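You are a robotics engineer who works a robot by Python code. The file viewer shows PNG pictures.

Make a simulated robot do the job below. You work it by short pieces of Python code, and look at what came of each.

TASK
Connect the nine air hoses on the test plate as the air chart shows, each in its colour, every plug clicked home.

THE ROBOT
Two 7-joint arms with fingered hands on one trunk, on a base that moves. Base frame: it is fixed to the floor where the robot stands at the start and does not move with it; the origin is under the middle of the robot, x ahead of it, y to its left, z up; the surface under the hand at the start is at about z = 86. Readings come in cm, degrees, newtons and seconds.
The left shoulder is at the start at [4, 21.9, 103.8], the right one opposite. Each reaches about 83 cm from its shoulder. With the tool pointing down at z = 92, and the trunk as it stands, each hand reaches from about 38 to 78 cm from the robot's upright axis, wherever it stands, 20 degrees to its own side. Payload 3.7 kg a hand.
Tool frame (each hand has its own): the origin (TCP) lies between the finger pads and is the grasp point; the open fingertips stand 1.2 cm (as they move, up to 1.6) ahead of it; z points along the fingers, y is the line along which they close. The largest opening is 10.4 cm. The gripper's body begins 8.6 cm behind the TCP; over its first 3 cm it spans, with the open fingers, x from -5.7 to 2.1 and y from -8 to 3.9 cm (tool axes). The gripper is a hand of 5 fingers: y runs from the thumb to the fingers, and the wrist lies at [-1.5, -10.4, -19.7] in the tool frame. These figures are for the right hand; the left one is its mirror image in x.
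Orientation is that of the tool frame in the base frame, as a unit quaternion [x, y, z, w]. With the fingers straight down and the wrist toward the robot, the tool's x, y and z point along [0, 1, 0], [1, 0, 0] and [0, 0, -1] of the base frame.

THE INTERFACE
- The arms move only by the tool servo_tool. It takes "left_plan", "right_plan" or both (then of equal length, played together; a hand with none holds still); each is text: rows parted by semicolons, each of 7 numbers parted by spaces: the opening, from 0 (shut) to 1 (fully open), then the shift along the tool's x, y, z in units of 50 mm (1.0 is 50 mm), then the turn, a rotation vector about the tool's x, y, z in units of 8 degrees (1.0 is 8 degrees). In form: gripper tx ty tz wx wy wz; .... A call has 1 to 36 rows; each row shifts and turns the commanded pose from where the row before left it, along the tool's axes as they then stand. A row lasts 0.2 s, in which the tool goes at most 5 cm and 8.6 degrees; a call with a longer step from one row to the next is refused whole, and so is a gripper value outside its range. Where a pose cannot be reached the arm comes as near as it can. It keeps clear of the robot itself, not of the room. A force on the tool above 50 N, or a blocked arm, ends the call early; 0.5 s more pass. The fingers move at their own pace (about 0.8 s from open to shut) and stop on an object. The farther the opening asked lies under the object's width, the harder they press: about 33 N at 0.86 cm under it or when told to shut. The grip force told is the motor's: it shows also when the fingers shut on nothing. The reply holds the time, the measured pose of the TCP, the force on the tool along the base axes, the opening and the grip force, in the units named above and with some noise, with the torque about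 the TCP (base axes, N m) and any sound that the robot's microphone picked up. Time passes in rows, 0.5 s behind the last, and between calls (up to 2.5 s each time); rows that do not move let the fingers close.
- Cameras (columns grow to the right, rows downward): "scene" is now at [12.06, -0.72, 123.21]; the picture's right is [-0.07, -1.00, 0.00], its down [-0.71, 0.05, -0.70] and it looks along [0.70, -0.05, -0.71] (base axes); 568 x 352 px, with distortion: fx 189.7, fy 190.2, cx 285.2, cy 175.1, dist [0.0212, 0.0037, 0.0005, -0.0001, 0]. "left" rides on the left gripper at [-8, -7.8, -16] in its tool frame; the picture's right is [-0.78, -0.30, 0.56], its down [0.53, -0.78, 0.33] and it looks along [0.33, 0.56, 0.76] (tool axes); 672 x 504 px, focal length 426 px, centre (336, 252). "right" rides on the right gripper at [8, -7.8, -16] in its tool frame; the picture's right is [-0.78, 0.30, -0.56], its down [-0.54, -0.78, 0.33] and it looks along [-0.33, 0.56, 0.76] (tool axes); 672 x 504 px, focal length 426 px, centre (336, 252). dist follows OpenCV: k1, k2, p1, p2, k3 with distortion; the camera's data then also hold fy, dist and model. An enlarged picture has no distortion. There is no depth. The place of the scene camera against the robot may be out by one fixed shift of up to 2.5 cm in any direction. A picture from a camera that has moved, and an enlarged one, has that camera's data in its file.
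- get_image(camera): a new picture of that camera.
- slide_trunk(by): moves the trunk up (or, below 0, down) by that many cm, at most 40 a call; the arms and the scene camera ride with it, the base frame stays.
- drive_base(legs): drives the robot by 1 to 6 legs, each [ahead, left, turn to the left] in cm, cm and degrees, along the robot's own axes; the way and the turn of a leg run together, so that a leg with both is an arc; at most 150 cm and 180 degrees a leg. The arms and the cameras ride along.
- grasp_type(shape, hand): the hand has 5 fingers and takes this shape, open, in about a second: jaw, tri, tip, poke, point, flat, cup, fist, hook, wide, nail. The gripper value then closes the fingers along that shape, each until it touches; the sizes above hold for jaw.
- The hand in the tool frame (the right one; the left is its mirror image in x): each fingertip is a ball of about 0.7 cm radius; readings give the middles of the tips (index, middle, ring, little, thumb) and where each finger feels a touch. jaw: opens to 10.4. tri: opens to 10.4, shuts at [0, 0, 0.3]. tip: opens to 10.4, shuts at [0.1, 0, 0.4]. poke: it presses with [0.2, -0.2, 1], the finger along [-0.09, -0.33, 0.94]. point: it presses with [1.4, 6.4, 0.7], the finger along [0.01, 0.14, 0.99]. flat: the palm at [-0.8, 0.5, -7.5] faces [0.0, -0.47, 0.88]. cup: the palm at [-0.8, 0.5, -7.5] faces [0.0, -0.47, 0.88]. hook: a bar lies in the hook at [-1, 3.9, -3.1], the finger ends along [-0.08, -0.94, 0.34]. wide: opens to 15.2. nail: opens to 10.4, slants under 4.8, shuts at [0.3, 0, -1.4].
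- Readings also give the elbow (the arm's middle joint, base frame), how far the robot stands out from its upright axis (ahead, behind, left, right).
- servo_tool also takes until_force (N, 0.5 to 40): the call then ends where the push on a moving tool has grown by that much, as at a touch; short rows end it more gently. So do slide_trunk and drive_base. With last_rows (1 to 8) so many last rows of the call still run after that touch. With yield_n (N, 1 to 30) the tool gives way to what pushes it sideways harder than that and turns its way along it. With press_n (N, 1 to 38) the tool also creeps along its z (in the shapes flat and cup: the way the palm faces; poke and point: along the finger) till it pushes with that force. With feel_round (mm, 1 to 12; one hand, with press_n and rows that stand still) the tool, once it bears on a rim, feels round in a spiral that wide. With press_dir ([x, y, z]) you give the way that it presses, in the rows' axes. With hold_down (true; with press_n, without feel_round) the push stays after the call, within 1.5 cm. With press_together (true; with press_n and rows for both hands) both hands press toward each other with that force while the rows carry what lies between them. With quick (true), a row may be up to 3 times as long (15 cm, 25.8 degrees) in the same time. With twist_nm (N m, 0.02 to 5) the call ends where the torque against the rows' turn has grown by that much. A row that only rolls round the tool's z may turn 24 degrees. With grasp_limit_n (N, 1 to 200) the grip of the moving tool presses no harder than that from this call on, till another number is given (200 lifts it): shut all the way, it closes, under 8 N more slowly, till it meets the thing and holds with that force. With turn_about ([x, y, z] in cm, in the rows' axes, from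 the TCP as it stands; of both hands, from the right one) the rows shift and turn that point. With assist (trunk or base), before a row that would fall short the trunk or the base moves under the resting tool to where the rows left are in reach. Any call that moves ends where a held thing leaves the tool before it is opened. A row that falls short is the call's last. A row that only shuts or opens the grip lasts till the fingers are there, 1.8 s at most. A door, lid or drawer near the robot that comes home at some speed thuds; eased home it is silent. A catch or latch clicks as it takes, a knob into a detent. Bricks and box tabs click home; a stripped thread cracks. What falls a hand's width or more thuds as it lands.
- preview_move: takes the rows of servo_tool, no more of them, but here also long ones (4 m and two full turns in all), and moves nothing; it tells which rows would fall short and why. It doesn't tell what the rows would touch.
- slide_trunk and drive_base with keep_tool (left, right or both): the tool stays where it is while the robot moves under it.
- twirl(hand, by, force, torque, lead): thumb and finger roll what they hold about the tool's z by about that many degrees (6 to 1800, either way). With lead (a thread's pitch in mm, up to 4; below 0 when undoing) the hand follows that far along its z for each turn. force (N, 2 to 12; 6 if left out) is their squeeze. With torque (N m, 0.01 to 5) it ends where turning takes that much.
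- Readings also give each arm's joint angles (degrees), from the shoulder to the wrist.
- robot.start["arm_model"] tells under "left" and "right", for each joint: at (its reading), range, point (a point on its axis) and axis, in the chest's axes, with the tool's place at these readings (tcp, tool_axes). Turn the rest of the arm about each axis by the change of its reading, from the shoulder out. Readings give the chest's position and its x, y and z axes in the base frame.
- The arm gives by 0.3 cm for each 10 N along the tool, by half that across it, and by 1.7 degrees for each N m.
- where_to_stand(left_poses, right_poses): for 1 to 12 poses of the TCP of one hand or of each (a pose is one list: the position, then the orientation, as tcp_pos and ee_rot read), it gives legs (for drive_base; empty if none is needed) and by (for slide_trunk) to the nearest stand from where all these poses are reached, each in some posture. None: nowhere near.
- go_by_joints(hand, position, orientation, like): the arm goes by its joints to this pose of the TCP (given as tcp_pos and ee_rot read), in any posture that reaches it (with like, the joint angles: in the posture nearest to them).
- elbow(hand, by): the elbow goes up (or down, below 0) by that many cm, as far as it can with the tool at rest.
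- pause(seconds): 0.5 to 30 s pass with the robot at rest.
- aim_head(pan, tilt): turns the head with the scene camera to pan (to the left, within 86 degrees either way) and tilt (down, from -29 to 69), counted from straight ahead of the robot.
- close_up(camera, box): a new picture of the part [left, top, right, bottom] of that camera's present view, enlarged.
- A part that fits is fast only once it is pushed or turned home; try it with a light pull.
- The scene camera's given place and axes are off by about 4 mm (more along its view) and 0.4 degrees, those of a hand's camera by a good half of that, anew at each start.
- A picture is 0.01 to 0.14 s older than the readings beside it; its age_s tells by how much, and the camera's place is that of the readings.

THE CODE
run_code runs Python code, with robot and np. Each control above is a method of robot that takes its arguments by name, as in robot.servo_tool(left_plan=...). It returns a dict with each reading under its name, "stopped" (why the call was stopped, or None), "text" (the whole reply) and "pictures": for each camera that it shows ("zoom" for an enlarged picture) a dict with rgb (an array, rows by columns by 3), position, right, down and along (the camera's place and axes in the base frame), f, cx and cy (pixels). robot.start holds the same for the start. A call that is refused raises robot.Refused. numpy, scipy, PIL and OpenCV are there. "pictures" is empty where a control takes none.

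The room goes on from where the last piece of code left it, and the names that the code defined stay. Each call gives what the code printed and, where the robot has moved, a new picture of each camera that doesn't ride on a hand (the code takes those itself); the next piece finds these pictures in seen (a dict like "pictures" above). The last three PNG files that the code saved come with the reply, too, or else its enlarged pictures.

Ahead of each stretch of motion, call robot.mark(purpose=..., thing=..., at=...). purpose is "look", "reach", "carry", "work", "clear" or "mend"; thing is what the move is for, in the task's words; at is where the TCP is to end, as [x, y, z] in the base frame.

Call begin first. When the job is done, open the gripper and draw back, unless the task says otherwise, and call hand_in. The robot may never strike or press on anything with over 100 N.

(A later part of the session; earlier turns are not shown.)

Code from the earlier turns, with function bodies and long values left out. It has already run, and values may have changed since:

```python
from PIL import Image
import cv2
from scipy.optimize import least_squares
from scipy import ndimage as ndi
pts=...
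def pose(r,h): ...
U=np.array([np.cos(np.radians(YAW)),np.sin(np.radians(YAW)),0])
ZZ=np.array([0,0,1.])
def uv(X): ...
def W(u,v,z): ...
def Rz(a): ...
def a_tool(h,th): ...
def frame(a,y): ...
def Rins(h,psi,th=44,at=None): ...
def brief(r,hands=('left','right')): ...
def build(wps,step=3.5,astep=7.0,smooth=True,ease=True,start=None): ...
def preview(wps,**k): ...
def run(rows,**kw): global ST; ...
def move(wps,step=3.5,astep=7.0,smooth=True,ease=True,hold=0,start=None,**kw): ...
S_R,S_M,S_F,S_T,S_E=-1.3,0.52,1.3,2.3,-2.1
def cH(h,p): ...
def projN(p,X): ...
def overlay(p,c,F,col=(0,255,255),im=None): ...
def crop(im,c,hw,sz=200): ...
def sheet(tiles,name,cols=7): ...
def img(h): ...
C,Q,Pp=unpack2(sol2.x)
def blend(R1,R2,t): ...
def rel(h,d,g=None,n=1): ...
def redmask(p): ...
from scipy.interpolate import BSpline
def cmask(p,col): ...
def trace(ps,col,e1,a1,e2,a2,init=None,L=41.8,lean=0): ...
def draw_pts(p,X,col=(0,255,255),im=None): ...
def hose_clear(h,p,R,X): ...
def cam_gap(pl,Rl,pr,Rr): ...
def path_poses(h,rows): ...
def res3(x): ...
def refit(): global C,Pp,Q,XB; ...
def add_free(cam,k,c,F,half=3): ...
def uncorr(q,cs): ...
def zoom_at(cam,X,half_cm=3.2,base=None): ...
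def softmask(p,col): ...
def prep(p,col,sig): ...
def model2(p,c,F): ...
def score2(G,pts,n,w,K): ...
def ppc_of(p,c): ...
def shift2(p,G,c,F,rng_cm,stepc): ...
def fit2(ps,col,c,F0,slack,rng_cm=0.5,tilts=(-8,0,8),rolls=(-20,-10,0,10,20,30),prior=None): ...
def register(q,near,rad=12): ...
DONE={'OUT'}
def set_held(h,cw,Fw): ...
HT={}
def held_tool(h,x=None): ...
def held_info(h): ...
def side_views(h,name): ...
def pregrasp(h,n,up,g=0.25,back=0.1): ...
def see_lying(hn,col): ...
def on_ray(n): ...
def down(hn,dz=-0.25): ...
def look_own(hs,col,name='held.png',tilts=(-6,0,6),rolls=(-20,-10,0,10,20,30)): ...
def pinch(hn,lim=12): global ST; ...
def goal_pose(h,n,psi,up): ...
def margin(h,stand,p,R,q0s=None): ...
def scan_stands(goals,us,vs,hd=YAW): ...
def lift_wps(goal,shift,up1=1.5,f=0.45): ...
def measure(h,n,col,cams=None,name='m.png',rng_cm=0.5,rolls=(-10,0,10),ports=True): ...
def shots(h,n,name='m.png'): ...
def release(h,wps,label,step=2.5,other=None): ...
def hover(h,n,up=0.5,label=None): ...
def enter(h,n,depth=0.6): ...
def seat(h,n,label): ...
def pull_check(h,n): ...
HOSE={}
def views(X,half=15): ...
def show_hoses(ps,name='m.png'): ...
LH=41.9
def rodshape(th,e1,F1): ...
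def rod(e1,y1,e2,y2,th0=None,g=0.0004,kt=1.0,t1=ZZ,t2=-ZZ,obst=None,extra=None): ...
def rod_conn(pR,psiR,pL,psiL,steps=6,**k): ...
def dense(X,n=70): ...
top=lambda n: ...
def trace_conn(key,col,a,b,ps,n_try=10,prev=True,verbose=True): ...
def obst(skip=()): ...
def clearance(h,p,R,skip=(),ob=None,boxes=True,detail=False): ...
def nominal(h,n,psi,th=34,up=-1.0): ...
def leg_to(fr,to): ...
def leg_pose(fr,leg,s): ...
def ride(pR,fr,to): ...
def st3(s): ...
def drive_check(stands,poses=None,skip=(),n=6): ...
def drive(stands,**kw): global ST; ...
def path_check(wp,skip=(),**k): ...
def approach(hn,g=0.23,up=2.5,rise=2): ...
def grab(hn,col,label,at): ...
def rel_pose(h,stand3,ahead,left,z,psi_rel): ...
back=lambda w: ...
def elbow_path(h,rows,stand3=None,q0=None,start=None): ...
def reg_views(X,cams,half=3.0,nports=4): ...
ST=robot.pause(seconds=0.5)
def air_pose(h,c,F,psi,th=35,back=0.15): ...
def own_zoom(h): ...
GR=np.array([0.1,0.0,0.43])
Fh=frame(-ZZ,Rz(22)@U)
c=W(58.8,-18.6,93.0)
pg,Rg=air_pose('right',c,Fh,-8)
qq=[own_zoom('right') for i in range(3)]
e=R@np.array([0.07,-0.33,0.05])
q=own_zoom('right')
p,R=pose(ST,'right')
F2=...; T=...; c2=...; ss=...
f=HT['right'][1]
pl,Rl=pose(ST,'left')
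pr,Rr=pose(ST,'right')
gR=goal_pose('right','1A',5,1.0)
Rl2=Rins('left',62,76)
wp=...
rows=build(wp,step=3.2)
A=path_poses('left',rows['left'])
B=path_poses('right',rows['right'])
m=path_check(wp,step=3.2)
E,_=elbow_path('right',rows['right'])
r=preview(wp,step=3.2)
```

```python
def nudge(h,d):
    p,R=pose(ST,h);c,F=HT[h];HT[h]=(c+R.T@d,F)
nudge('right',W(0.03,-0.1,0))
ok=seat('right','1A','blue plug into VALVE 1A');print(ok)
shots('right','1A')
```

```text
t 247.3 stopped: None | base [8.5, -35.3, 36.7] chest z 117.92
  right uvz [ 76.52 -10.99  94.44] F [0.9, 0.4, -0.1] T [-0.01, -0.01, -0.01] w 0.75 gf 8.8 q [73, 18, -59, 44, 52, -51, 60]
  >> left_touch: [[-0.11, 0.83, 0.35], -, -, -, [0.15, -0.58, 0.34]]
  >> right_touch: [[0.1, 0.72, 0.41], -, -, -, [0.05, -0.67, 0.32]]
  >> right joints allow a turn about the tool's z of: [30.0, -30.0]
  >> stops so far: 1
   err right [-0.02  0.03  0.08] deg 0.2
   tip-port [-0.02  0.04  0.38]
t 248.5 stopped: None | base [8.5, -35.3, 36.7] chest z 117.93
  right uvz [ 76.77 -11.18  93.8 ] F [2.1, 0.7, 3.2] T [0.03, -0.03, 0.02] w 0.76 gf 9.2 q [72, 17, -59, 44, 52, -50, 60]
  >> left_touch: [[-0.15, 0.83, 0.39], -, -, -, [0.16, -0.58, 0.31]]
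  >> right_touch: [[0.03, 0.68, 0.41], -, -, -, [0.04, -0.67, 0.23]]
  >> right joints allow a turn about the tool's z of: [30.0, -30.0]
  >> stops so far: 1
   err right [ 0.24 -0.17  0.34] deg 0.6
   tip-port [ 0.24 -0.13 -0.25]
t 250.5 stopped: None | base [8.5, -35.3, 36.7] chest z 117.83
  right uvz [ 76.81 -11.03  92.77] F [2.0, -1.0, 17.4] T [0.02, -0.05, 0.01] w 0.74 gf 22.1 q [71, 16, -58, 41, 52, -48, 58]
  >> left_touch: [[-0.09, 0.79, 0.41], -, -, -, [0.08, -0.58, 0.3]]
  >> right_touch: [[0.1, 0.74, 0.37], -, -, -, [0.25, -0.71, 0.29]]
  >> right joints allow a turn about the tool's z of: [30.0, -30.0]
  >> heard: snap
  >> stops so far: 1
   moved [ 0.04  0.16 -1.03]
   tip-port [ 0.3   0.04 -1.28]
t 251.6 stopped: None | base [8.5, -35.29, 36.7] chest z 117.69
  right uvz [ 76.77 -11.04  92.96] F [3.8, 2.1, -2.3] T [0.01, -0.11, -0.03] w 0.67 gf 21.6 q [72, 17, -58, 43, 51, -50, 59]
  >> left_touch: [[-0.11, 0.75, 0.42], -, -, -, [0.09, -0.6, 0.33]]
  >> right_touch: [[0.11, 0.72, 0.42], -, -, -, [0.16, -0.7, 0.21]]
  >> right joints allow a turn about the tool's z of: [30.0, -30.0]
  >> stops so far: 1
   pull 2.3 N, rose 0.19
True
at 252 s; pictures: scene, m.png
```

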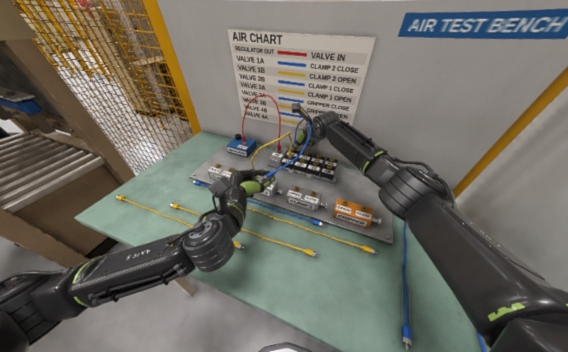

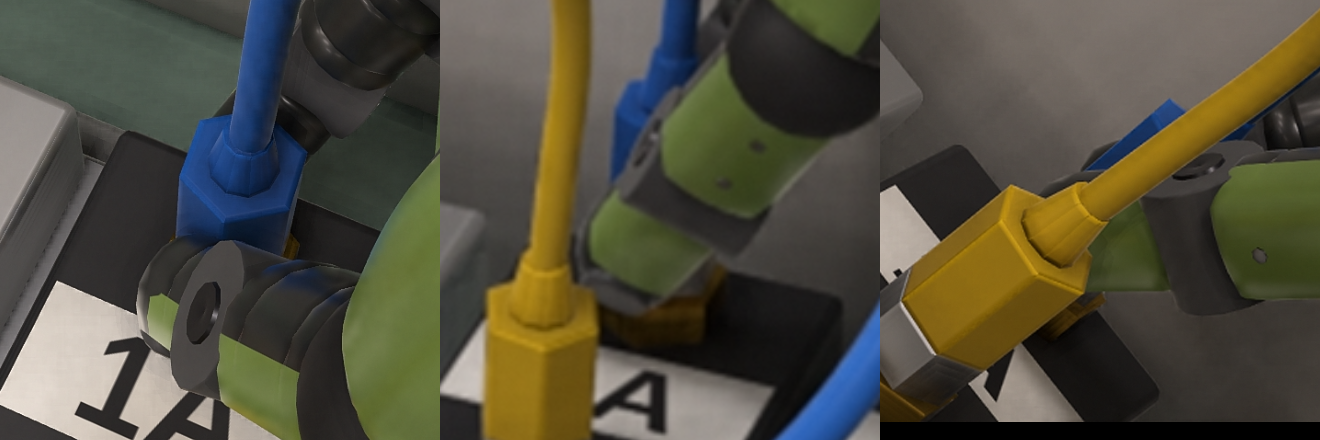

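```python
DONE.add('1A')
bs={k:img(k) for k in ('left','right','scene')}
a=zoom_at('scene',W(62,-14,102),14,bs['scene'])
p,R=pose(ST,'left');q=zoom_at('left',p,3.2,bs['left'])
c2,F2,ss,T,_=fit2([q],'b',p+R@np.array([0.15,0.05,0.25]),R@frame(a_tool('left',128),np.array([0,1.,0])),[0],0.6,tilts=(-20,-10,0,10,20),rolls=(-30,),prior=lambda cw,Fm:0.15*(((R.T@(cw-p))[1]-0.1)/0.08)**2)
set_held('left',c2,F2);print(ss,held_info('left'),uv(F2[:,0]))
ps=[a,cH('left',bs['left']),cH('right',bs['right'])]
X,x=trace(ps,'b',top('1A'),-ZZ,c2+S_E*F2[:,0],F2[:,0],init=np.array([W(76,-11.5,101),W(74,-14,105),W(70,-17.5,106),W(65,-20,103),W(60,-19,101),W(55,-17,102.5),W(52,-15.5,104.5)]))
HOSE['1A']=(X,x,'b','1A','C2C');print(np.array([uv(t) for t in X[::7]]).round(1).tolist())
show_hoses(ps);sheet(T,'m2.png',1)
```

```text
[6.0] theta 150 side 8 | n-off plug -0.08 tips [0.12 0.26] | along 0.37 y 0.14 [-0.77  0.58 -0.27]
[[76.8, -10.9, 95.0], [76.8, -11.2, 99.5], [76.1, -12.3, 103.8], [74.3, -14.6, 107.0], [71.4, -17.3, 108.4], [67.7, -19.1, 108.3], [63.8, -19.7, 107.3], [59.8, -19.6, 106.3], [56.0, -18.7, 105.3], [52.5, -17.0, 104.5]]
at 252 s; pictures: m.png, m2.png
```

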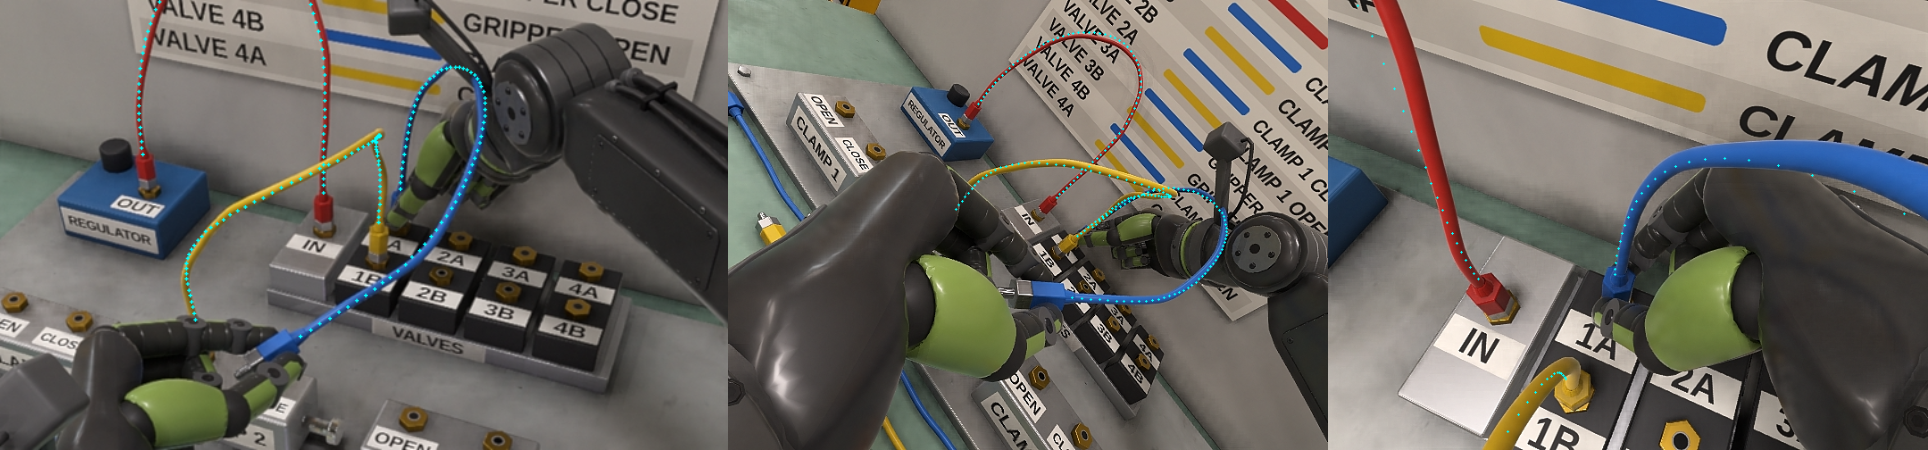

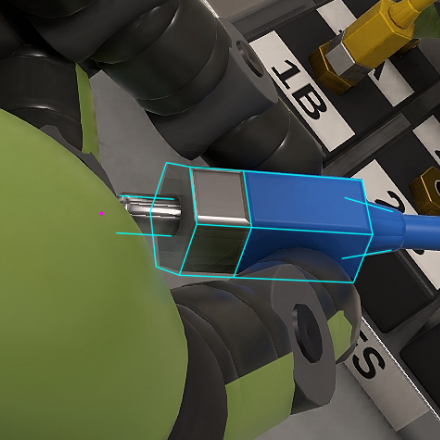

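```python
pl,Rl=pose(ST,'left');Rl2=Rins('left',60,38)
wp={'left':[(W(50,-14,99.5),blend(Rl,Rl2,0.35),0),(W(52.5,-14,96.5),Rl2,0)]}
m=path_check(wp,skip=('1A',),step=0.9,astep=3);A=path_poses('left',build(wp,step=0.9,astep=3)['left']);print(min(cam_gap(*a_,*pose(ST,'right')) for a_ in A))
r=preview(wp,step=0.9,astep=3)
def look_pivot(guess):
    q=own_zoom('left');p,R=pose(ST,'left')
    c2,F2,ss,T,_=fit2([q],'b',p+R@np.array([0.1,0.05,0.3]),R@frame(a_tool('left',guess),np.array([0,1.,0])),[0],0.6,tilts=tuple(range(-60,61,12)),rolls=(-30,),prior=lambda cw,Fm:0.15*(((R.T@(cw-p))[1]-0.1)/0.08)**2)
    set_held('left',c2,F2);print(ss,held_info('left'),uv(F2[:,0]));return T
def own_zoom(h):
    p=robot.close_up(camera=h,box=[285,275,435,387] if h=='left' else [237,275,387,387])['pictures']['zoom'];return cH(h,p)
if 'every row is in reach' in r['text'] and m>0.4:
    robot.mark(purpose='mend',thing='turn the blue plug back in the left pinch',at=wp['left'][-1][0].round(1).tolist())
    move(wp,step=0.9,astep=3,hold=6,grasp_limit_n=2.5)
    a=zoom_at('scene',W(62,-14,102),14,bs['scene'])
    T=look_pivot(95);sheet(T+[cv2.resize(np.asarray(a['rgb'])[:,60:500],(440,440))],'m.png',2)
```

```text
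left path clearance [6.2, 6.1, 5.9, 5.8, 5.6, 5.5, 5.3, 5.2, 5.1, 4.9, 4.7, 4.5, 4.2, 4.0, 3.8]
17.054044804899117
15 rows: every row is in reach
left fingertips at the last pose, as now bent (base frame): [[54.3, -7.0, 96.2], [49.7, -6.3, 100.5], [48.0, -5.9, 100.0], [46.8, -5.4, 99.7], [53.2, -8.8, 96.2]]
t 256.6 stopped: None | base [8.5, -35.3, 36.7] chest z 117.89
  left uvz [ 52.43 -14.04  96.42] F [-0.2, -0.4, 0.1] T [-0.03, -0.03, 0.0] w 0.59 gf 2.2 q [68, 18, -79, 108, 22, -86, 126]
  >> left_touch: [[-0.03, 0.79, 0.39], -, -, -, [0.12, -0.59, 0.31]]
  >> right_touch: [[0.08, 0.66, 0.36], -, -, -, [0.13, -0.72, 0.35]]
  >> left joints allow a turn about the tool's z of: [360.0, -80.0]
  >> stops so far: 1
   err left [-0.07 -0.04 -0.08] deg 0.2
[2.2] theta 52 side 30 | n-off plug 0.31 tips [0.39 0.13] | along -0.59 y 0.12 [ 0.07  0.54 -0.84]
at 257 s; pictures: scene, m.png
```

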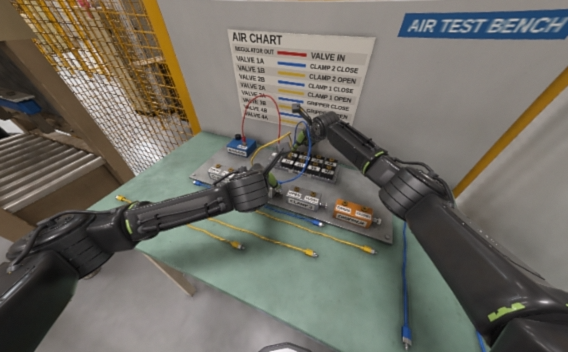

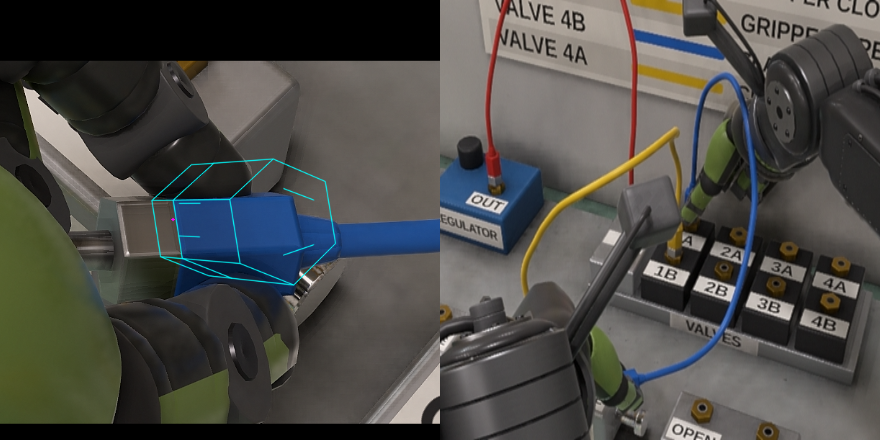

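```python
import inspect
names=['pose','move','build','preview','run','rel','brief','drive','drive_to','drive_check','path_check','clearance','nominal','goal_pose','rel_pose','lift_wps','Rins','Rpick','aim','blend','scan_stands','margin','cam_gap','elbow_path','img','zoom_at','own_zoom','look_own','look_pivot','fit2','fit_lying','reg_views','air_pose','views','trace_conn','show_hoses','sheet','measure','hover','seat','nudge','shots','release','approach','see_lying','grab','down','pinch','lift','enter','press','pull_check']
ps={k:img(k) for k in ('scene','left','right')}
A=cv2.resize(np.asarray(ps['scene']['rgb']),None,fx=2.2,fy=2.2,interpolation=cv2.INTER_CUBIC)
Image.fromarray(A).save('a.png')
Image.fromarray(np.hstack([np.asarray(ps['left']['rgb']),np.asarray(ps['right']['rgb'])])).save('b.png')
T=look_pivot(135);sheet(T,'c.png',len(T))
brief(ST)
print(S_T,GR,LH)
```

```text
[5.8] theta 143 side 6 | n-off plug 0.10 tips [0.17 0.21] | along 0.38 y 0.15 [-0.78  0.58  0.26]
t 256.6 stopped: None | base [8.5, -35.3, 36.7] chest z 117.89
  left uvz [ 52.43 -14.04  96.42] F [-0.2, -0.4, 0.1] T [-0.03, -0.03, 0.0] w 0.59 gf 2.2 q [68, 18, -79, 108, 22, -86, 126]
  right uvz [ 76.77 -11.18  92.9 ] F [2.6, 2.1, -1.6] T [0.05, -0.07, 0.0] w 0.55 gf 22.6 q [71, 17, -58, 43, 52, -50, 59]
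  >> left_touch: [[-0.03, 0.79, 0.39], -, -, -, [0.12, -0.59, 0.31]]
  >> right_touch: [[0.08, 0.66, 0.36], -, -, -, [0.13, -0.72, 0.35]]
  >> left joints allow a turn about the tool's z of: [360.0, -80.0]
  >> stops so far: 1
2.3 [0.1  0.   0.43] 41.9
at 257 s; pictures: a.png, b.png, c.png
```

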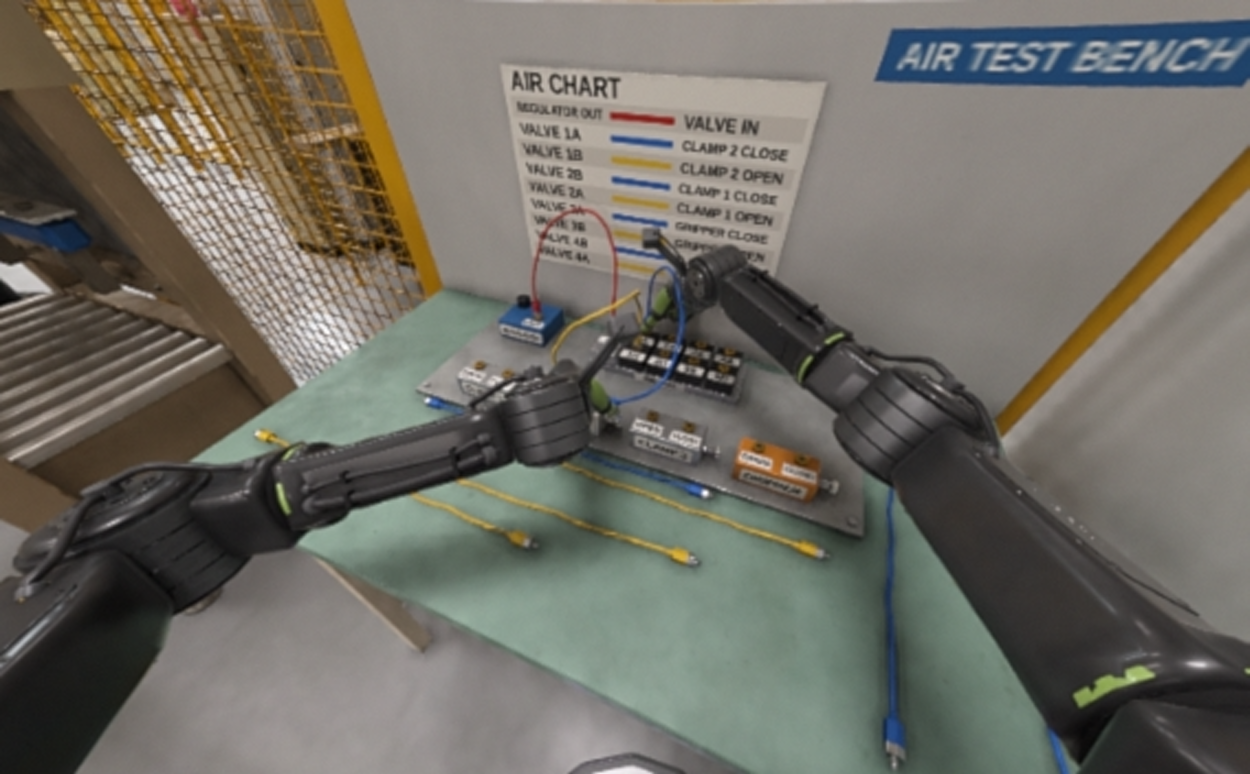

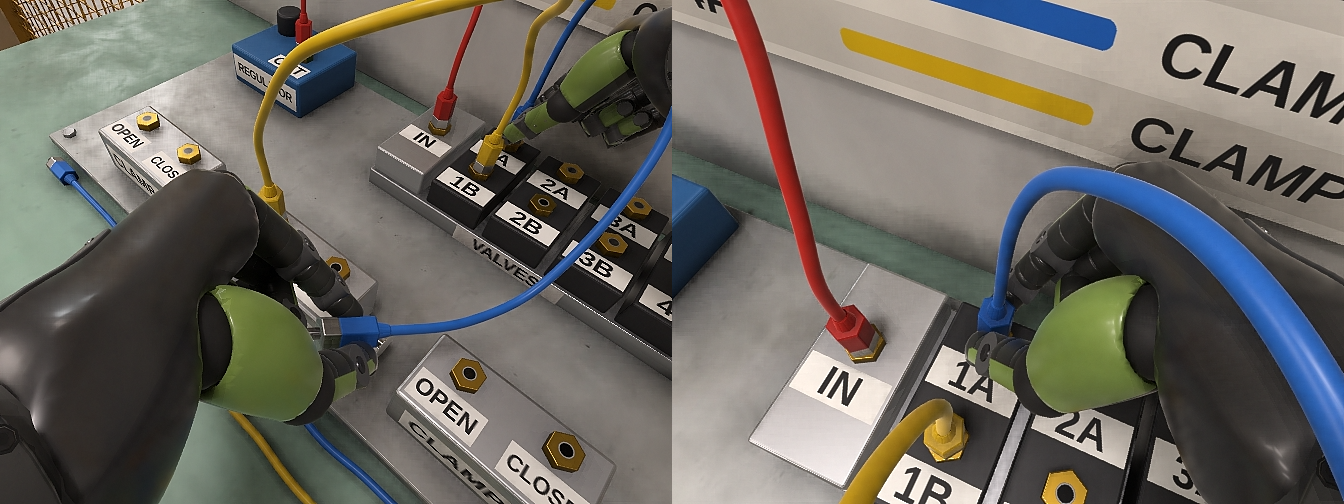

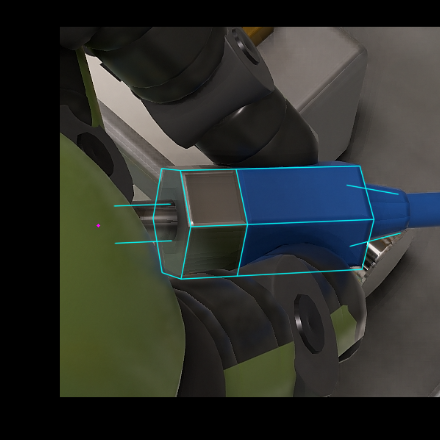

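```python
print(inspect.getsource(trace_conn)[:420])
def trace_free(key,col,e1,d1,e2,d2,ps,inits,K=10):
    kn=np.r_[[0]*3,np.linspace(0,1,K-2),[1]*3];B=BSpline.design_matrix(np.linspace(0,1,70),kn,3).toarray()
    DT=[ndi.distance_transform_edt(~cmask(p,col)) for p in ps]
    def cps(x): return np.vstack([e1,e1+d1*1.55,x.reshape(-1,3),e2+d2*1.55,e2])
    def f(x,sc,wv):
        X=B@cps(x);r=[]
        for p,D,w_ in zip(ps,DT,wv):
            z=(X-p['position'])@p['along'];px=projN(p,X)
            ok=(z>2)&(px[:,0]>0)&(px[:,0]<D.shape[1]-1)&(px[:,1]>0)&(px[:,1]<D.shape[0]-1)
            d=ndi.map_coordinates(D,[px[:,1],px[:,0]],order=1,mode='nearest')*np.abs(z)/p['f']
            r.append(w_*np.where(ok,np.tanh(d/sc)*sc*2,0.15))
        seg=np.linalg.norm(np.diff(X,axis=0),axis=1)
        r.append((seg-LH/69)*5);r.append(np.diff(X,2,axis=0).ravel()*8)
        return np.concatenate(r)
    res_=[];wv=[1]+[0.7]*(len(ps)-1)
    for x in inits:
        x=np.array(x).ravel()
        for sc in (2.5,0.6): o=least_squares(f,x,args=(sc,wv),diff_step=1e-3,max_nfev=25);x=o.x
        res_.append((o.cost,x))
    cst,x=min(res_,key=lambda t:t[0]);X=B@cps(x);HOSE[key]=(X,x,col,None,None)
    print(key,'%.1f'%cst,np.array([uv(t) for t in X[::5]]).round(1).tolist())
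vs=views(W(65,-15,98),18)
p,R=pose(ST,'left');c,F=HT['left'];a=R@F[:,0]
ini=[[W(76,-11,100),W(73,-14,105),W(69,-19,104),W(65,-22,99),W(61,-21,96),W(57,-18,95.5)],
     [W(76,-11,100),W(72,-14,106),W(66,-20,107),W(62,-23,102),W(60,-22,97),W(57,-18,95.5)]]
trace_free('1A','b',Q['1A']+3.3*ZZ,ZZ,p+R@c-2*a,-a,vs,ini)
show_hoses(vs)
```

```text
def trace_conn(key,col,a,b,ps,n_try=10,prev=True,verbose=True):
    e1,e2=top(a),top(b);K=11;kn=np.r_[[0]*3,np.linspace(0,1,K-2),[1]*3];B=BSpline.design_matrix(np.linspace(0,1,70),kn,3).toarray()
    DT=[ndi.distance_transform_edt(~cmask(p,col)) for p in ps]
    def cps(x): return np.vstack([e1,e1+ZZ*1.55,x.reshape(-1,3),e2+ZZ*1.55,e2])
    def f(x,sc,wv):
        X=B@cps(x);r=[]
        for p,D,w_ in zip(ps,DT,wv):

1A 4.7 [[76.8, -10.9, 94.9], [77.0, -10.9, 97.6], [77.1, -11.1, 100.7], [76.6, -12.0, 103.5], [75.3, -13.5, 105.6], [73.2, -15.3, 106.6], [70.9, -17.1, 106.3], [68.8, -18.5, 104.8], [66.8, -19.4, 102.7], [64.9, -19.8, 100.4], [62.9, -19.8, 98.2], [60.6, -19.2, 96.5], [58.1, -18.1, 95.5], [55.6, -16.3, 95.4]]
at 257 s; pictures: m.png
```

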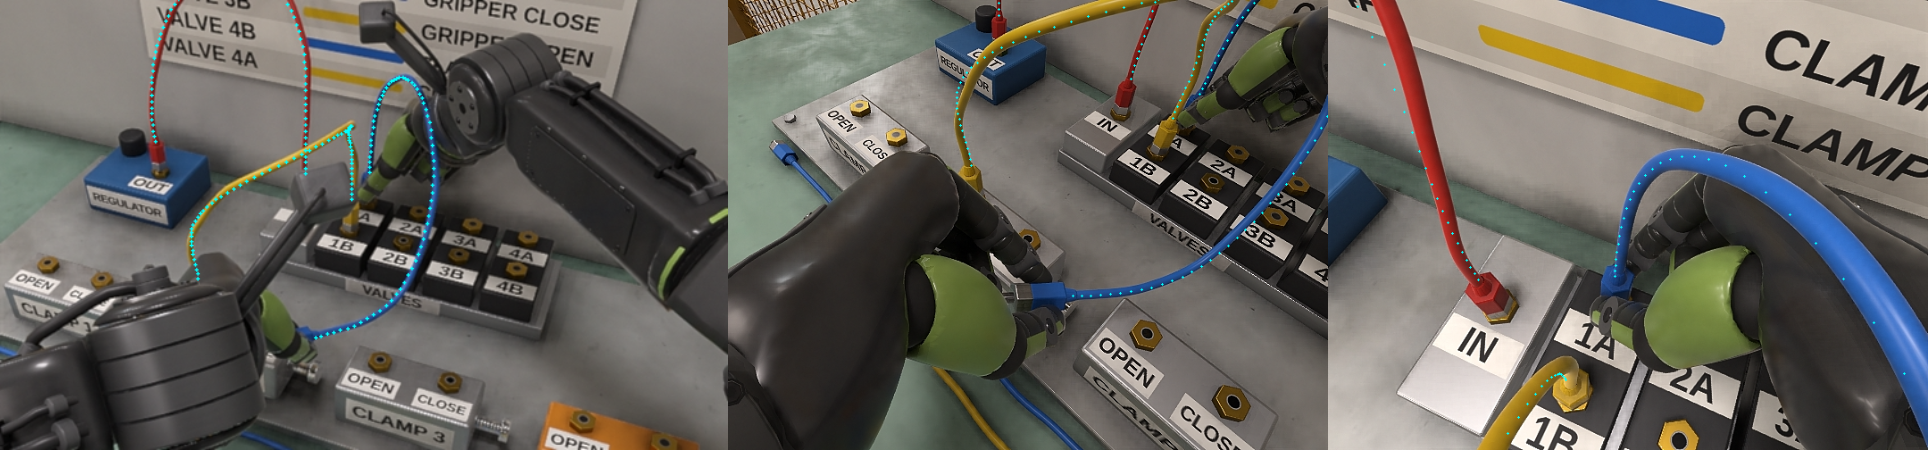

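```python
def cam_of(h,p,R):
    s=1 if h=='right' else -1
    return dict(position=p+R@np.array([8*s,-7.8,-16]),right=R@np.array([-0.78,0.30*s,-0.56*s]),down=R@np.array([-0.54*s,-0.78,0.33]),along=R@np.array([-0.33*s,0.56,0.76]),f=426,cx=336,cy=252)
pr=W(57,-31,101);Rr=Rins('right',35,42)
cm=cam_of('right',pr,Rr);print(uv(cm['position']),projN(cm,np.array([Q['C2C'],W(51,-17.5,90),Q['C2C']+5*ZZ])))
wr=[(W(73,-22,98),Rins('right',12,36),0.22),(pr,Rr,0.22)]
p,R=pose(ST,'right')
wp={'right':[(p-R[:,2]*2.3+0.5*ZZ,R,0.22)]+wr}
preview(wp);path_check(wp,skip=('1A',));print(elbow_path('right',build(wp)['right'])[0][:,1].min())
def Lpose(u,v,z,psi,tilt):
    R=Rins('left',psi,tilt);return (W(u,v,z)-R@np.array([0,0.1,0.33]),R,0)
wl=[Lpose(51,-17.5,94.3,70,15),Lpose(50.8,-17.7,91.8,75,0),Lpose(51.3,-17.7,89.6,78,0)]
preview({'left':wl});path_check({'left':wl},skip=('1A',))
for w in wl: print(cam_gap(w[0],w[1],pr,Rr),clearance('left',w[0],w[1],skip=('1A',),detail=True))
q=zoom_at('left',W(54,-20,90),5)
pts=np.array([W(u,v,91.1) for u in (54,58.8) for v in np.arange(-29,-16.4,0.25)]+[W(u,v,91.1) for v in (-29,-16.5) for u in np.arange(54,58.8,0.25)])
Image.fromarray(draw_pts(q,pts)).save('m.png')
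```

```text
[ 53.34 -39.37 118.24] [[196.54 208.87]
 [179.43 320.82]
 [174.05 166.35]]
11 rows: every row is in reach
right fingertips at the last pose, as now bent (base frame): [[60.7, -23.1, 101.0], [62.9, -27.6, 105.1], [63.9, -29.1, 104.5], [64.7, -30.0, 104.0], [59.0, -24.5, 101.1]]
Traceback (most recent call last):
  File "code105", line 9, in <module>
    preview(wp);path_check(wp,skip=('1A',));print(elbow_path('right',build(wp)['right'])[0][:,1].min())
                ~~~~~~~~~~^^^^^^^^^^^^^^^^^
  File "code76", line 26, in path_check
    rows=build(wp,**k);ob=obst(skip);m=99
                          ~~~~^^^^^^
  File "code75", line 11, in obst
    else: X.append(Q[n]-0.75*ZZ);r.append(0.95);lab.append('port '+n)
                   ~^^^
KeyError: 'pose'
at 257 s; pictures: scene
```

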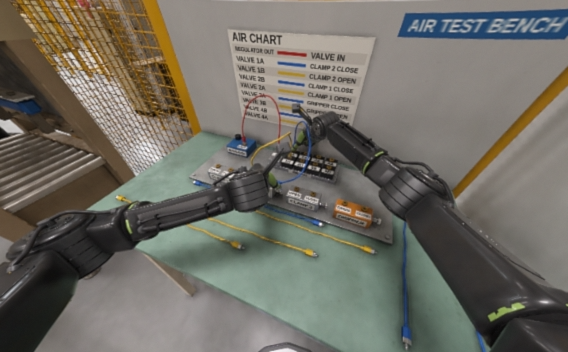

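```python
names=list(Q.keys());print(names)
path_check(wp,skip=('1A',));print(elbow_path('right',build(wp)['right'])[0][:,1].min())
def Lpose(u,v,z,psi,tilt):
    R=Rins('left',psi,tilt);return (W(u,v,z)-R@np.array([0,0.1,0.33]),R,0)
wl=[Lpose(51,-17.5,94.3,70,15),Lpose(50.8,-17.7,91.8,75,0),Lpose(51.3,-17.7,89.6,78,0)]
preview({'left':wl});path_check({'left':wl},skip=('1A',))
for w in wl: print(cam_gap(w[0],w[1],pr,Rr),clearance('left',w[0],w[1],skip=('1A',),detail=True))
q=zoom_at('left',W(54,-20,90),5)
pts=np.array([W(u,v,91.1) for u in (54,58.8) for v in np.arange(-29,-16.4,0.25)]+[W(u,v,91.1) for v in (-29,-16.5) for u in np.arange(54,58.8,0.25)])
Image.fromarray(draw_pts(q,pts)).save('m.png')
```

```text
['IN', '1A', '1B', 'C2O', 'C2C', 'C3O', 'C3C', 'GO', 'GC', '2A', '2B', '3A', '3B', '4A', '4B', 'OUT', 'C1O', 'C1C']
right path clearance [1.0, 1.7, 2.9, 4.2, 5.5, 6.5, 7.5, 8.3, 8.3, 8.6, 8.7]
-73.82529115399586
8 rows: every row is in reach
left fingertips at the last pose, as now bent (base frame): [[53.1, -10.7, 89.6], [52.1, -11.9, 95.2], [50.4, -12.0, 96.1], [49.3, -12.1, 96.6], [52.7, -12.8, 89.7]]
left path clearance [4.1, 3.8, 3.6, 3.3, 2.7, 2.3, 1.7, 1.3]
9.677935323439796 3.3 block s0
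3.9791653417215858 2.1 block s1
2.297014730960198 1.3 block s5
at 257 s; pictures: scene, m.png
```

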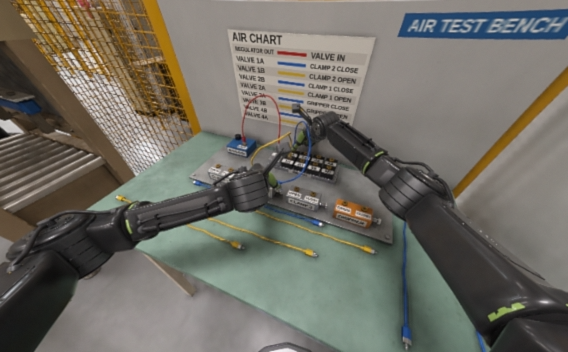

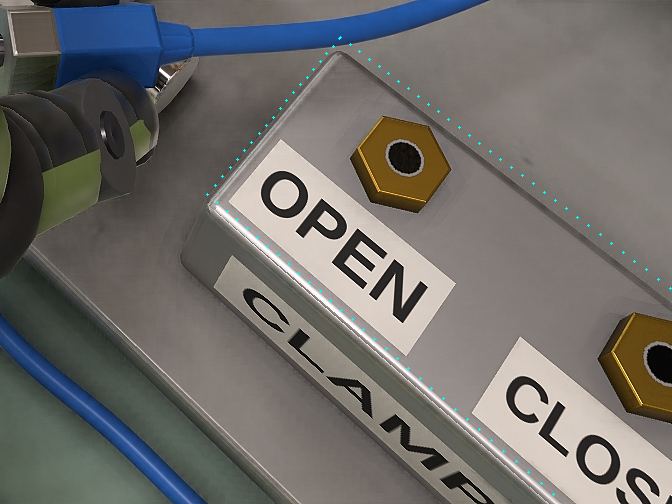

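```python
wl=[Lpose(51,-19.0,94.3,70,15),Lpose(50.7,-19.5,91.8,75,0),Lpose(51.3,-19.5,89.6,78,0)]
for (u_,v_,z_,ps_,th_) in [(66,-30,101,25,40),(68,-30,100,35,40),(67,-28,100,45,45),(66,-28,100,55,45),(70,-29,100,50,45),(64,-31,104,50,45)]:
    pr=W(u_,v_,z_);Rr=Rins('right',ps_,th_);cm=cam_of('right',pr,Rr)
    wr=[(W(74,-21,97.5),Rins('right',12,36),0.22),(pr,Rr,0.22)]
    wp={'right':[(p-R[:,2]*2.3+0.5*ZZ,R,0.22)]+wr}
    e,qq=elbow_path('right',build(wp)['right'])
    print((u_,v_,z_,ps_,th_),'elbow',e[:,1].min().round(1),qq.round(),'gap',[round(cam_gap(w[0],w[1],pr,Rr),1) for w in wl],projN(cm,np.array([Q['C2C'],W(51,-19.5,90)])).round().tolist(),clearance('right',pr,Rr,detail=True))
```

```text
(66, -30, 101, 25, 40) elbow -69.6 [ 53.  62. -45.  96.  84. -51.  42.] gap [np.float64(10.1), np.float64(6.2), np.float64(4.7)] [[59.0, 304.0], [55.0, 478.0]] 8.6 hose 1A s0
(68, -30, 100, 35, 40) elbow -66.6 [ 56.  56. -44.  81.  96. -58.  19.] gap [np.float64(12.6), np.float64(9.0), np.float64(7.4)] [[64.0, 271.0], [27.0, 441.0]] 6.9 wall s63
(67, -28, 100, 45, 45) elbow -63.3 [ 57.  49. -42.  71. 105. -65.   6.] gap [np.float64(13.6), np.float64(8.8), np.float64(6.9)] [[139.0, 260.0], [90.0, 416.0]] 6.4 hose 1A s3
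(66, -28, 100, 55, 45) elbow -61.4 [ 61.  45. -42.  63. 108. -75.  -4.] gap [np.float64(14.3), np.float64(8.6), np.float64(6.7)] [[186.0, 228.0], [123.0, 367.0]] 5.5 hose 1A s3
(70, -29, 100, 50, 45) elbow -60.7 [ 64.  43. -42.  53. 107. -75.  -7.] gap [np.float64(17.3), np.float64(11.9), np.float64(10.2)] [[121.0, 251.0], [57.0, 398.0]] 3.3 wall s63
(64, -31, 104, 50, 45) elbow -66.0 [ 58.  55. -40.  78. 110. -71.   7.] gap [np.float64(12.5), np.float64(6.2), np.float64(5.3)] [[203.0, 238.0], [162.0, 362.0]] 8.8 hose 1A s3
at 257 s; pictures: none, as the robot has not moved
```

```python
pr=W(67,-29,100.5);Rr=Rins('right',40,43)
wr=[(W(74,-21,97.5),Rins('right',15,37),0.22),(pr,Rr,0.22)]
release('right',wr,'blue plug in VALVE 1A',step=3)
T=look_pivot(140)
vs=views(W(65,-15,98),18)
p,R=pose(ST,'left');c,F=HT['left'];a=R@F[:,0]
trace_free('1A','b',Q['1A']+3.3*ZZ,ZZ,p+R@c-2*a,-a,vs,[HOSE['1A'][1]])
show_hoses(vs);sheet(T,'c.png',1)
```

```text
t 259.5 stopped: None | base [8.5, -35.3, 36.7] chest z 117.88
  right uvz [ 66.99 -29.01 100.68] F [0.3, 0.3, -0.3] T [0.0, -0.04, 0.0] w 2.34 gf 0.1 q [56, 52, -40, 78, 100, -63, 14]
  >> left_touch: [[-0.1, 0.79, 0.37], -, -, -, [0.0, -0.57, 0.32]]
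  >> right joints allow a turn about the tool's z of: [120.0, -60.0]
  >> stops so far: 1
[5.8] theta 146 side 7 | n-off plug 0.06 tips [0.15 0.2 ] | along 0.43 y 0.14 [-0.76  0.58  0.3 ]
1A 21.0 [[76.8, -10.9, 94.9], [76.7, -11.3, 97.6], [75.9, -12.3, 100.3], [73.9, -13.5, 102.2], [71.6, -15.0, 103.7], [69.6, -17.1, 105.0], [67.8, -19.5, 105.3], [66.2, -22.0, 104.0], [64.6, -23.7, 101.6], [62.8, -24.3, 98.8], [61.1, -23.5, 96.4], [59.4, -21.5, 94.8], [57.5, -18.9, 94.4], [55.5, -16.5, 95.1]]
at 259 s; pictures: scene, m.png, c.png
```

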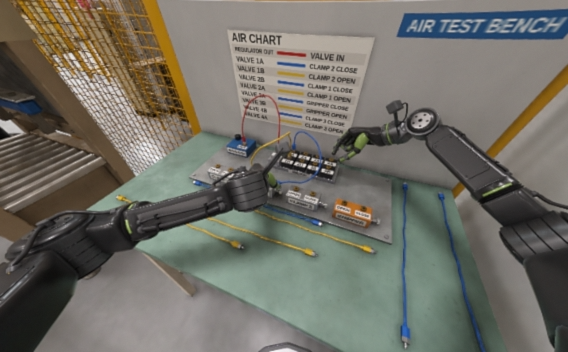

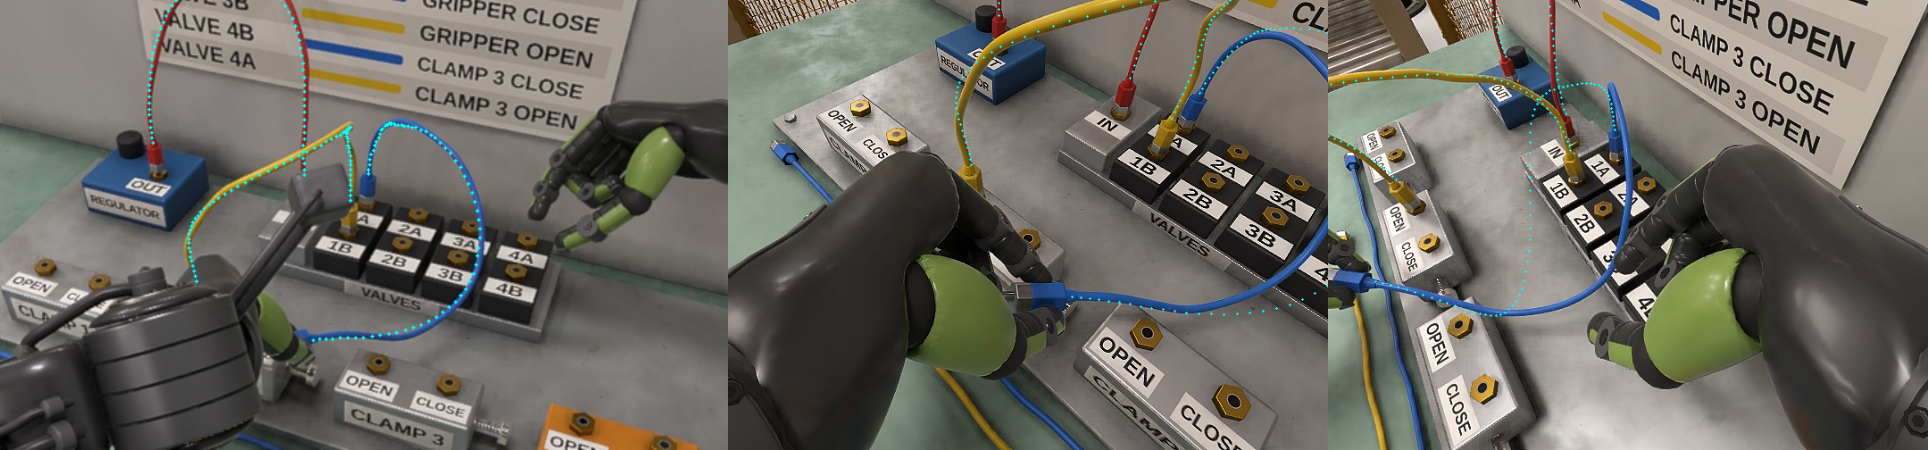

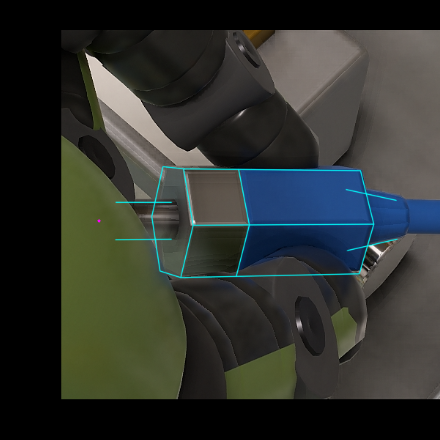

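```python
robot.mark(purpose='mend',thing='turn the blue plug nose-down in the fingers against the edge of CLAMP 3',at=wl[1][0].round(1).tolist())
move({'left':wl[:2]},step=1.5,astep=5)
def pivot_views(guess):
    T=look_pivot(guess)
    p,R=pose(ST,'left')
    for k in ('right','scene'):
        q=zoom_at(k,p+W(1,0,0),5)
        if q is not None: T.append(crop(np.asarray(q['rgb']),projN(q,p+W(1,0,0)),4.5*ppc_of(q,p),440))
    T.append(cv2.resize(np.asarray(img('left')['rgb']),(587,440))[:,100:540])
    sheet(T,'m.png',4)
pivot_views(100)
```

```text
t 262.0 stopped: None | base [8.5, -35.3, 36.7] chest z 117.93
  left uvz [ 50.58 -19.6   92.11] F [0.7, -0.5, -1.1] T [0.02, -0.04, 0.03] w 0.62 gf 2.5 q [83, -11, -93, 72, 54, -109, 124]
  >> left_touch: [[-0.11, 0.83, 0.43], -, -, -, [0.14, -0.59, 0.23]]
  >> left joints allow a turn about the tool's z of: [190.0, -30.0]
  >> stops so far: 1
   err left [-0.1  -0.01 -0.02] deg 0.4
[4.6] theta 106 side 2 | n-off plug 0.47 tips [0.37 0.25] | along 0.29 y 0.13 [-0.92  0.28  0.28]
at 262 s; pictures: scene, m.png
```

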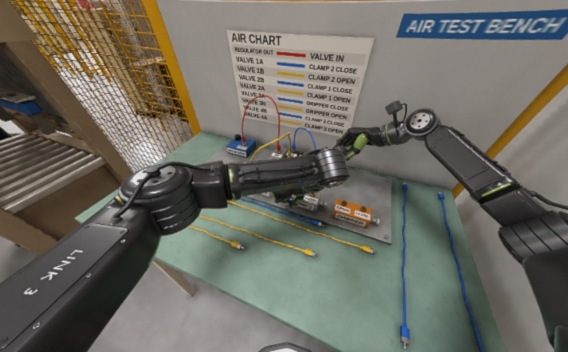

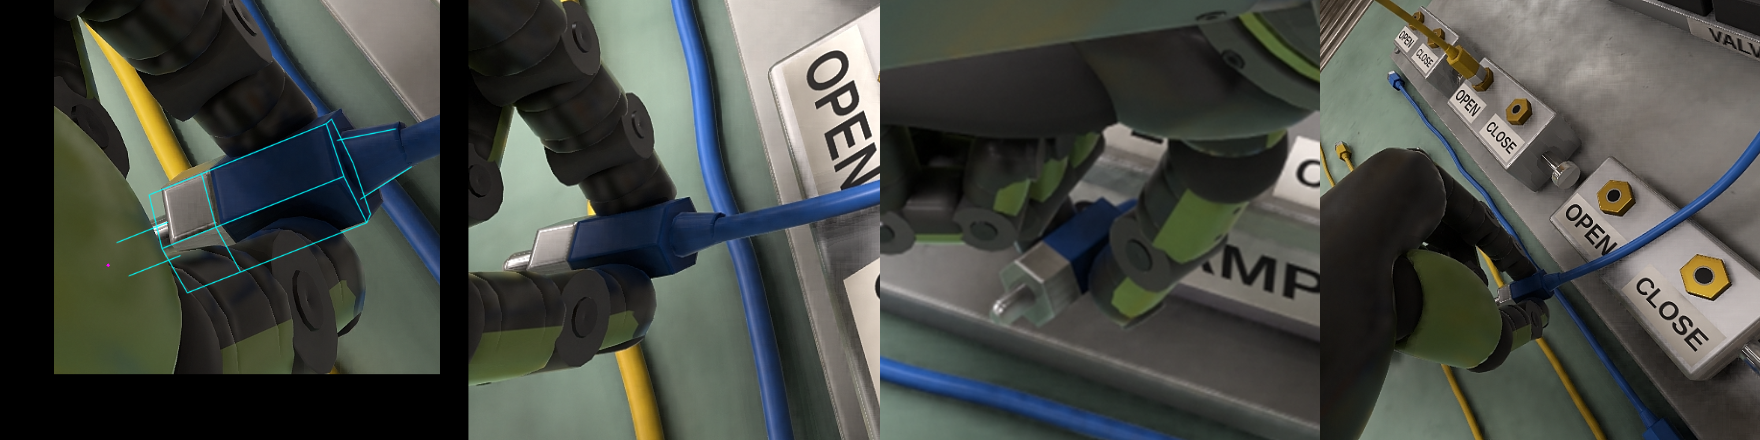

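```python
def fit_held(h,col,guess,cams=None,span=36,roll=(-30,),slack=0.15):
    o='left' if h=='right' else 'right';p,R=pose(ST,h)
    tips=np.array(ST[h+'_fingertips'])[[0,4]].mean(0)
    qs=[own_zoom(h)]+[q for q in (zoom_at(k,p,3.2) for k in (cams or [o,'scene'])) if q is not None]
    a=a_tool(h,guess)
    c2,F2,ss,T,_=fit2(qs,col,p+R@(tips+0.35*a+np.array([0,0.2,0])),R@frame(a,np.array([0,1.,0])),[0]+[slack]*(len(qs)-1),0.6,tilts=tuple(range(-span,span+1,9)),rolls=roll,prior=lambda cw,Fm:0.15*(((R.T@(cw-p))[1]-tips[1]-0.2)/0.15)**2)
    set_held(h,c2,F2);f=HT[h][1];roll=(np.degrees(np.arctan2(-f[1,2],f[1,1]))+30)%60-30
    print(ss,held_info(h),'roll %.0f'%roll,uv(F2[:,0]));sheet(T,'m.png',len(T))
fit_held('left','b',80)
```

```text
[4.3, 5.1, 3.2] theta 98 side 6 | n-off plug 0.30 tips [0.4  0.24] | along 0.08 y 0.05 roll -27 [-0.93  0.35  0.13]
at 262 s; pictures: m.png
```

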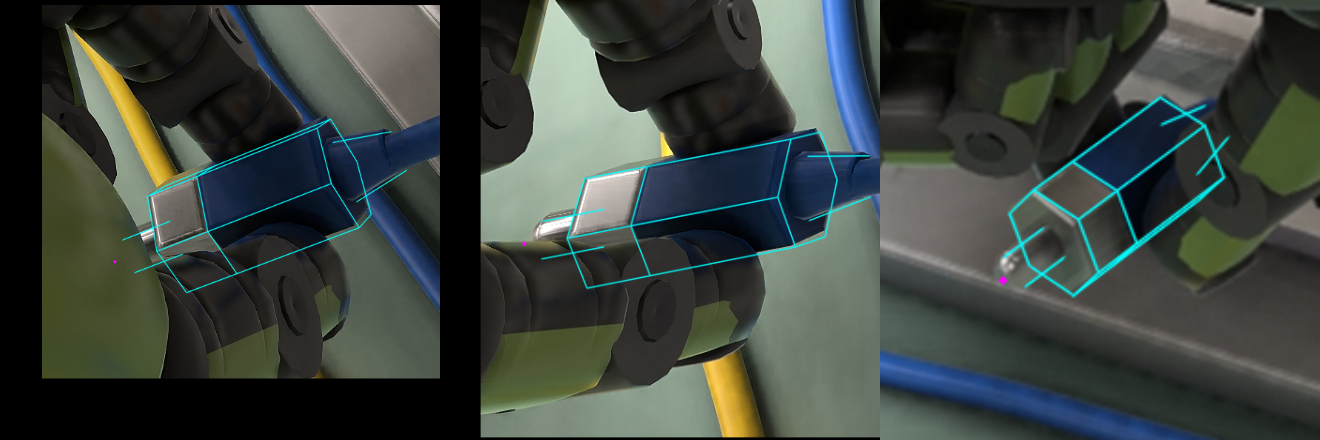

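```python
w3=Lpose(51.9,-19.5,89.3,78,0)
preview({'left':[w3]});print(clearance('left',w3[0],w3[1],skip=('1A',),detail=True))
robot.mark(purpose='mend',thing='turn the blue plug nose-down in the fingers against the edge of CLAMP 3',at=w3[0].round(1).tolist())
move({'left':[Lpose(51.1,-19.5,90.3,77,0),w3]},step=0.7,astep=5)
fit_held('left','b',55)
```

```text
1 rows: every row is in reach
left fingertips at the last pose, as now bent (base frame): [[54.0, -12.3, 89.3], [53.0, -13.6, 94.9], [51.3, -13.7, 95.8], [50.2, -13.8, 96.3], [53.6, -14.5, 89.4]]
0.2 block s5
t 263.4 stopped: None | base [8.5, -35.3, 36.7] chest z 117.93
  left uvz [ 51.88 -19.6   89.82] F [-0.2, -0.6, -0.9] T [0.02, 0.01, 0.04] w 0.64 gf 2.8 q [80, -15, -94, 64, 52, -106, 124]
  >> left_touch: [[-0.12, 0.8, 0.46], -, -, -, [0.05, -0.69, 0.26]]
  >> left joints allow a turn about the tool's z of: [180.0, -20.0]
  >> stops so far: 1
   err left [-0.    0.    0.19] deg 0.5
[1.8, 1.1, 4.2] theta 38 side -1 | n-off plug 0.32 tips [0.31 0.02] | along -0.03 y -0.03 roll -26 [-0.6   0.11 -0.79]
at 265 s; pictures: scene, m.png
```

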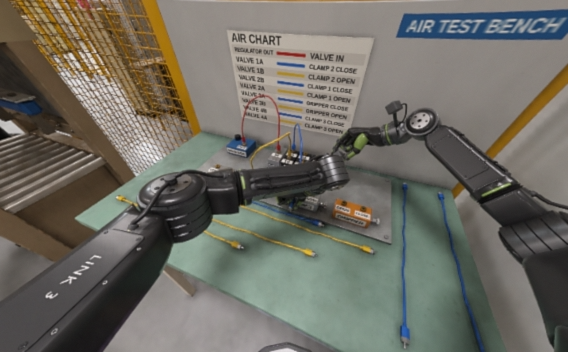

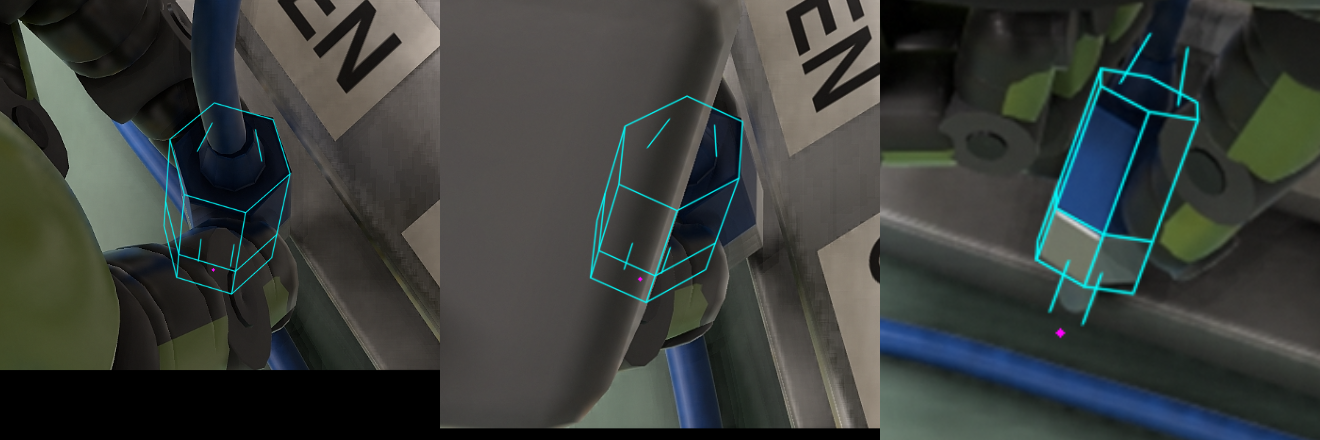

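```python
fit_held('left','b',25,cams=['scene'],span=27);Image.open('m.png').save('c.png')
vs=views(W(65,-15,98),18)
p,R=pose(ST,'left');c,F=HT['left'];a=R@F[:,0]
trace_free('1A','b',Q['1A']+3.3*ZZ,ZZ,p+R@c-2*a,-a,vs,[[W(76,-11,100),W(73,-13,104),W(67,-15,105),W(61,-17,103),W(57,-19,99),W(55,-20,95)],[W(76,-11,100),W(73,-15,103),W(67,-20,103),W(61,-22,101),W(57,-21,98),W(55,-20,95)]])
show_hoses(vs)
```

```text
[2.0, 5.0] theta 22 side 3 | n-off plug 0.45 tips [ 0.24 -0.07] | along 0.03 y 0.09 roll -26 [-0.36  0.14 -0.92]
1A 23.4 [[76.8, -10.9, 94.9], [76.9, -10.8, 97.6], [76.8, -11.0, 100.6], [75.7, -11.6, 103.2], [73.8, -12.5, 105.1], [71.2, -13.2, 106.2], [68.5, -13.9, 106.3], [65.9, -14.6, 105.4], [63.6, -15.9, 104.0], [61.7, -17.8, 102.5], [59.9, -19.3, 100.8], [58.0, -19.7, 98.5], [55.9, -19.7, 95.8], [54.0, -19.9, 93.1]]
at 265 s; pictures: c.png, m.png
```

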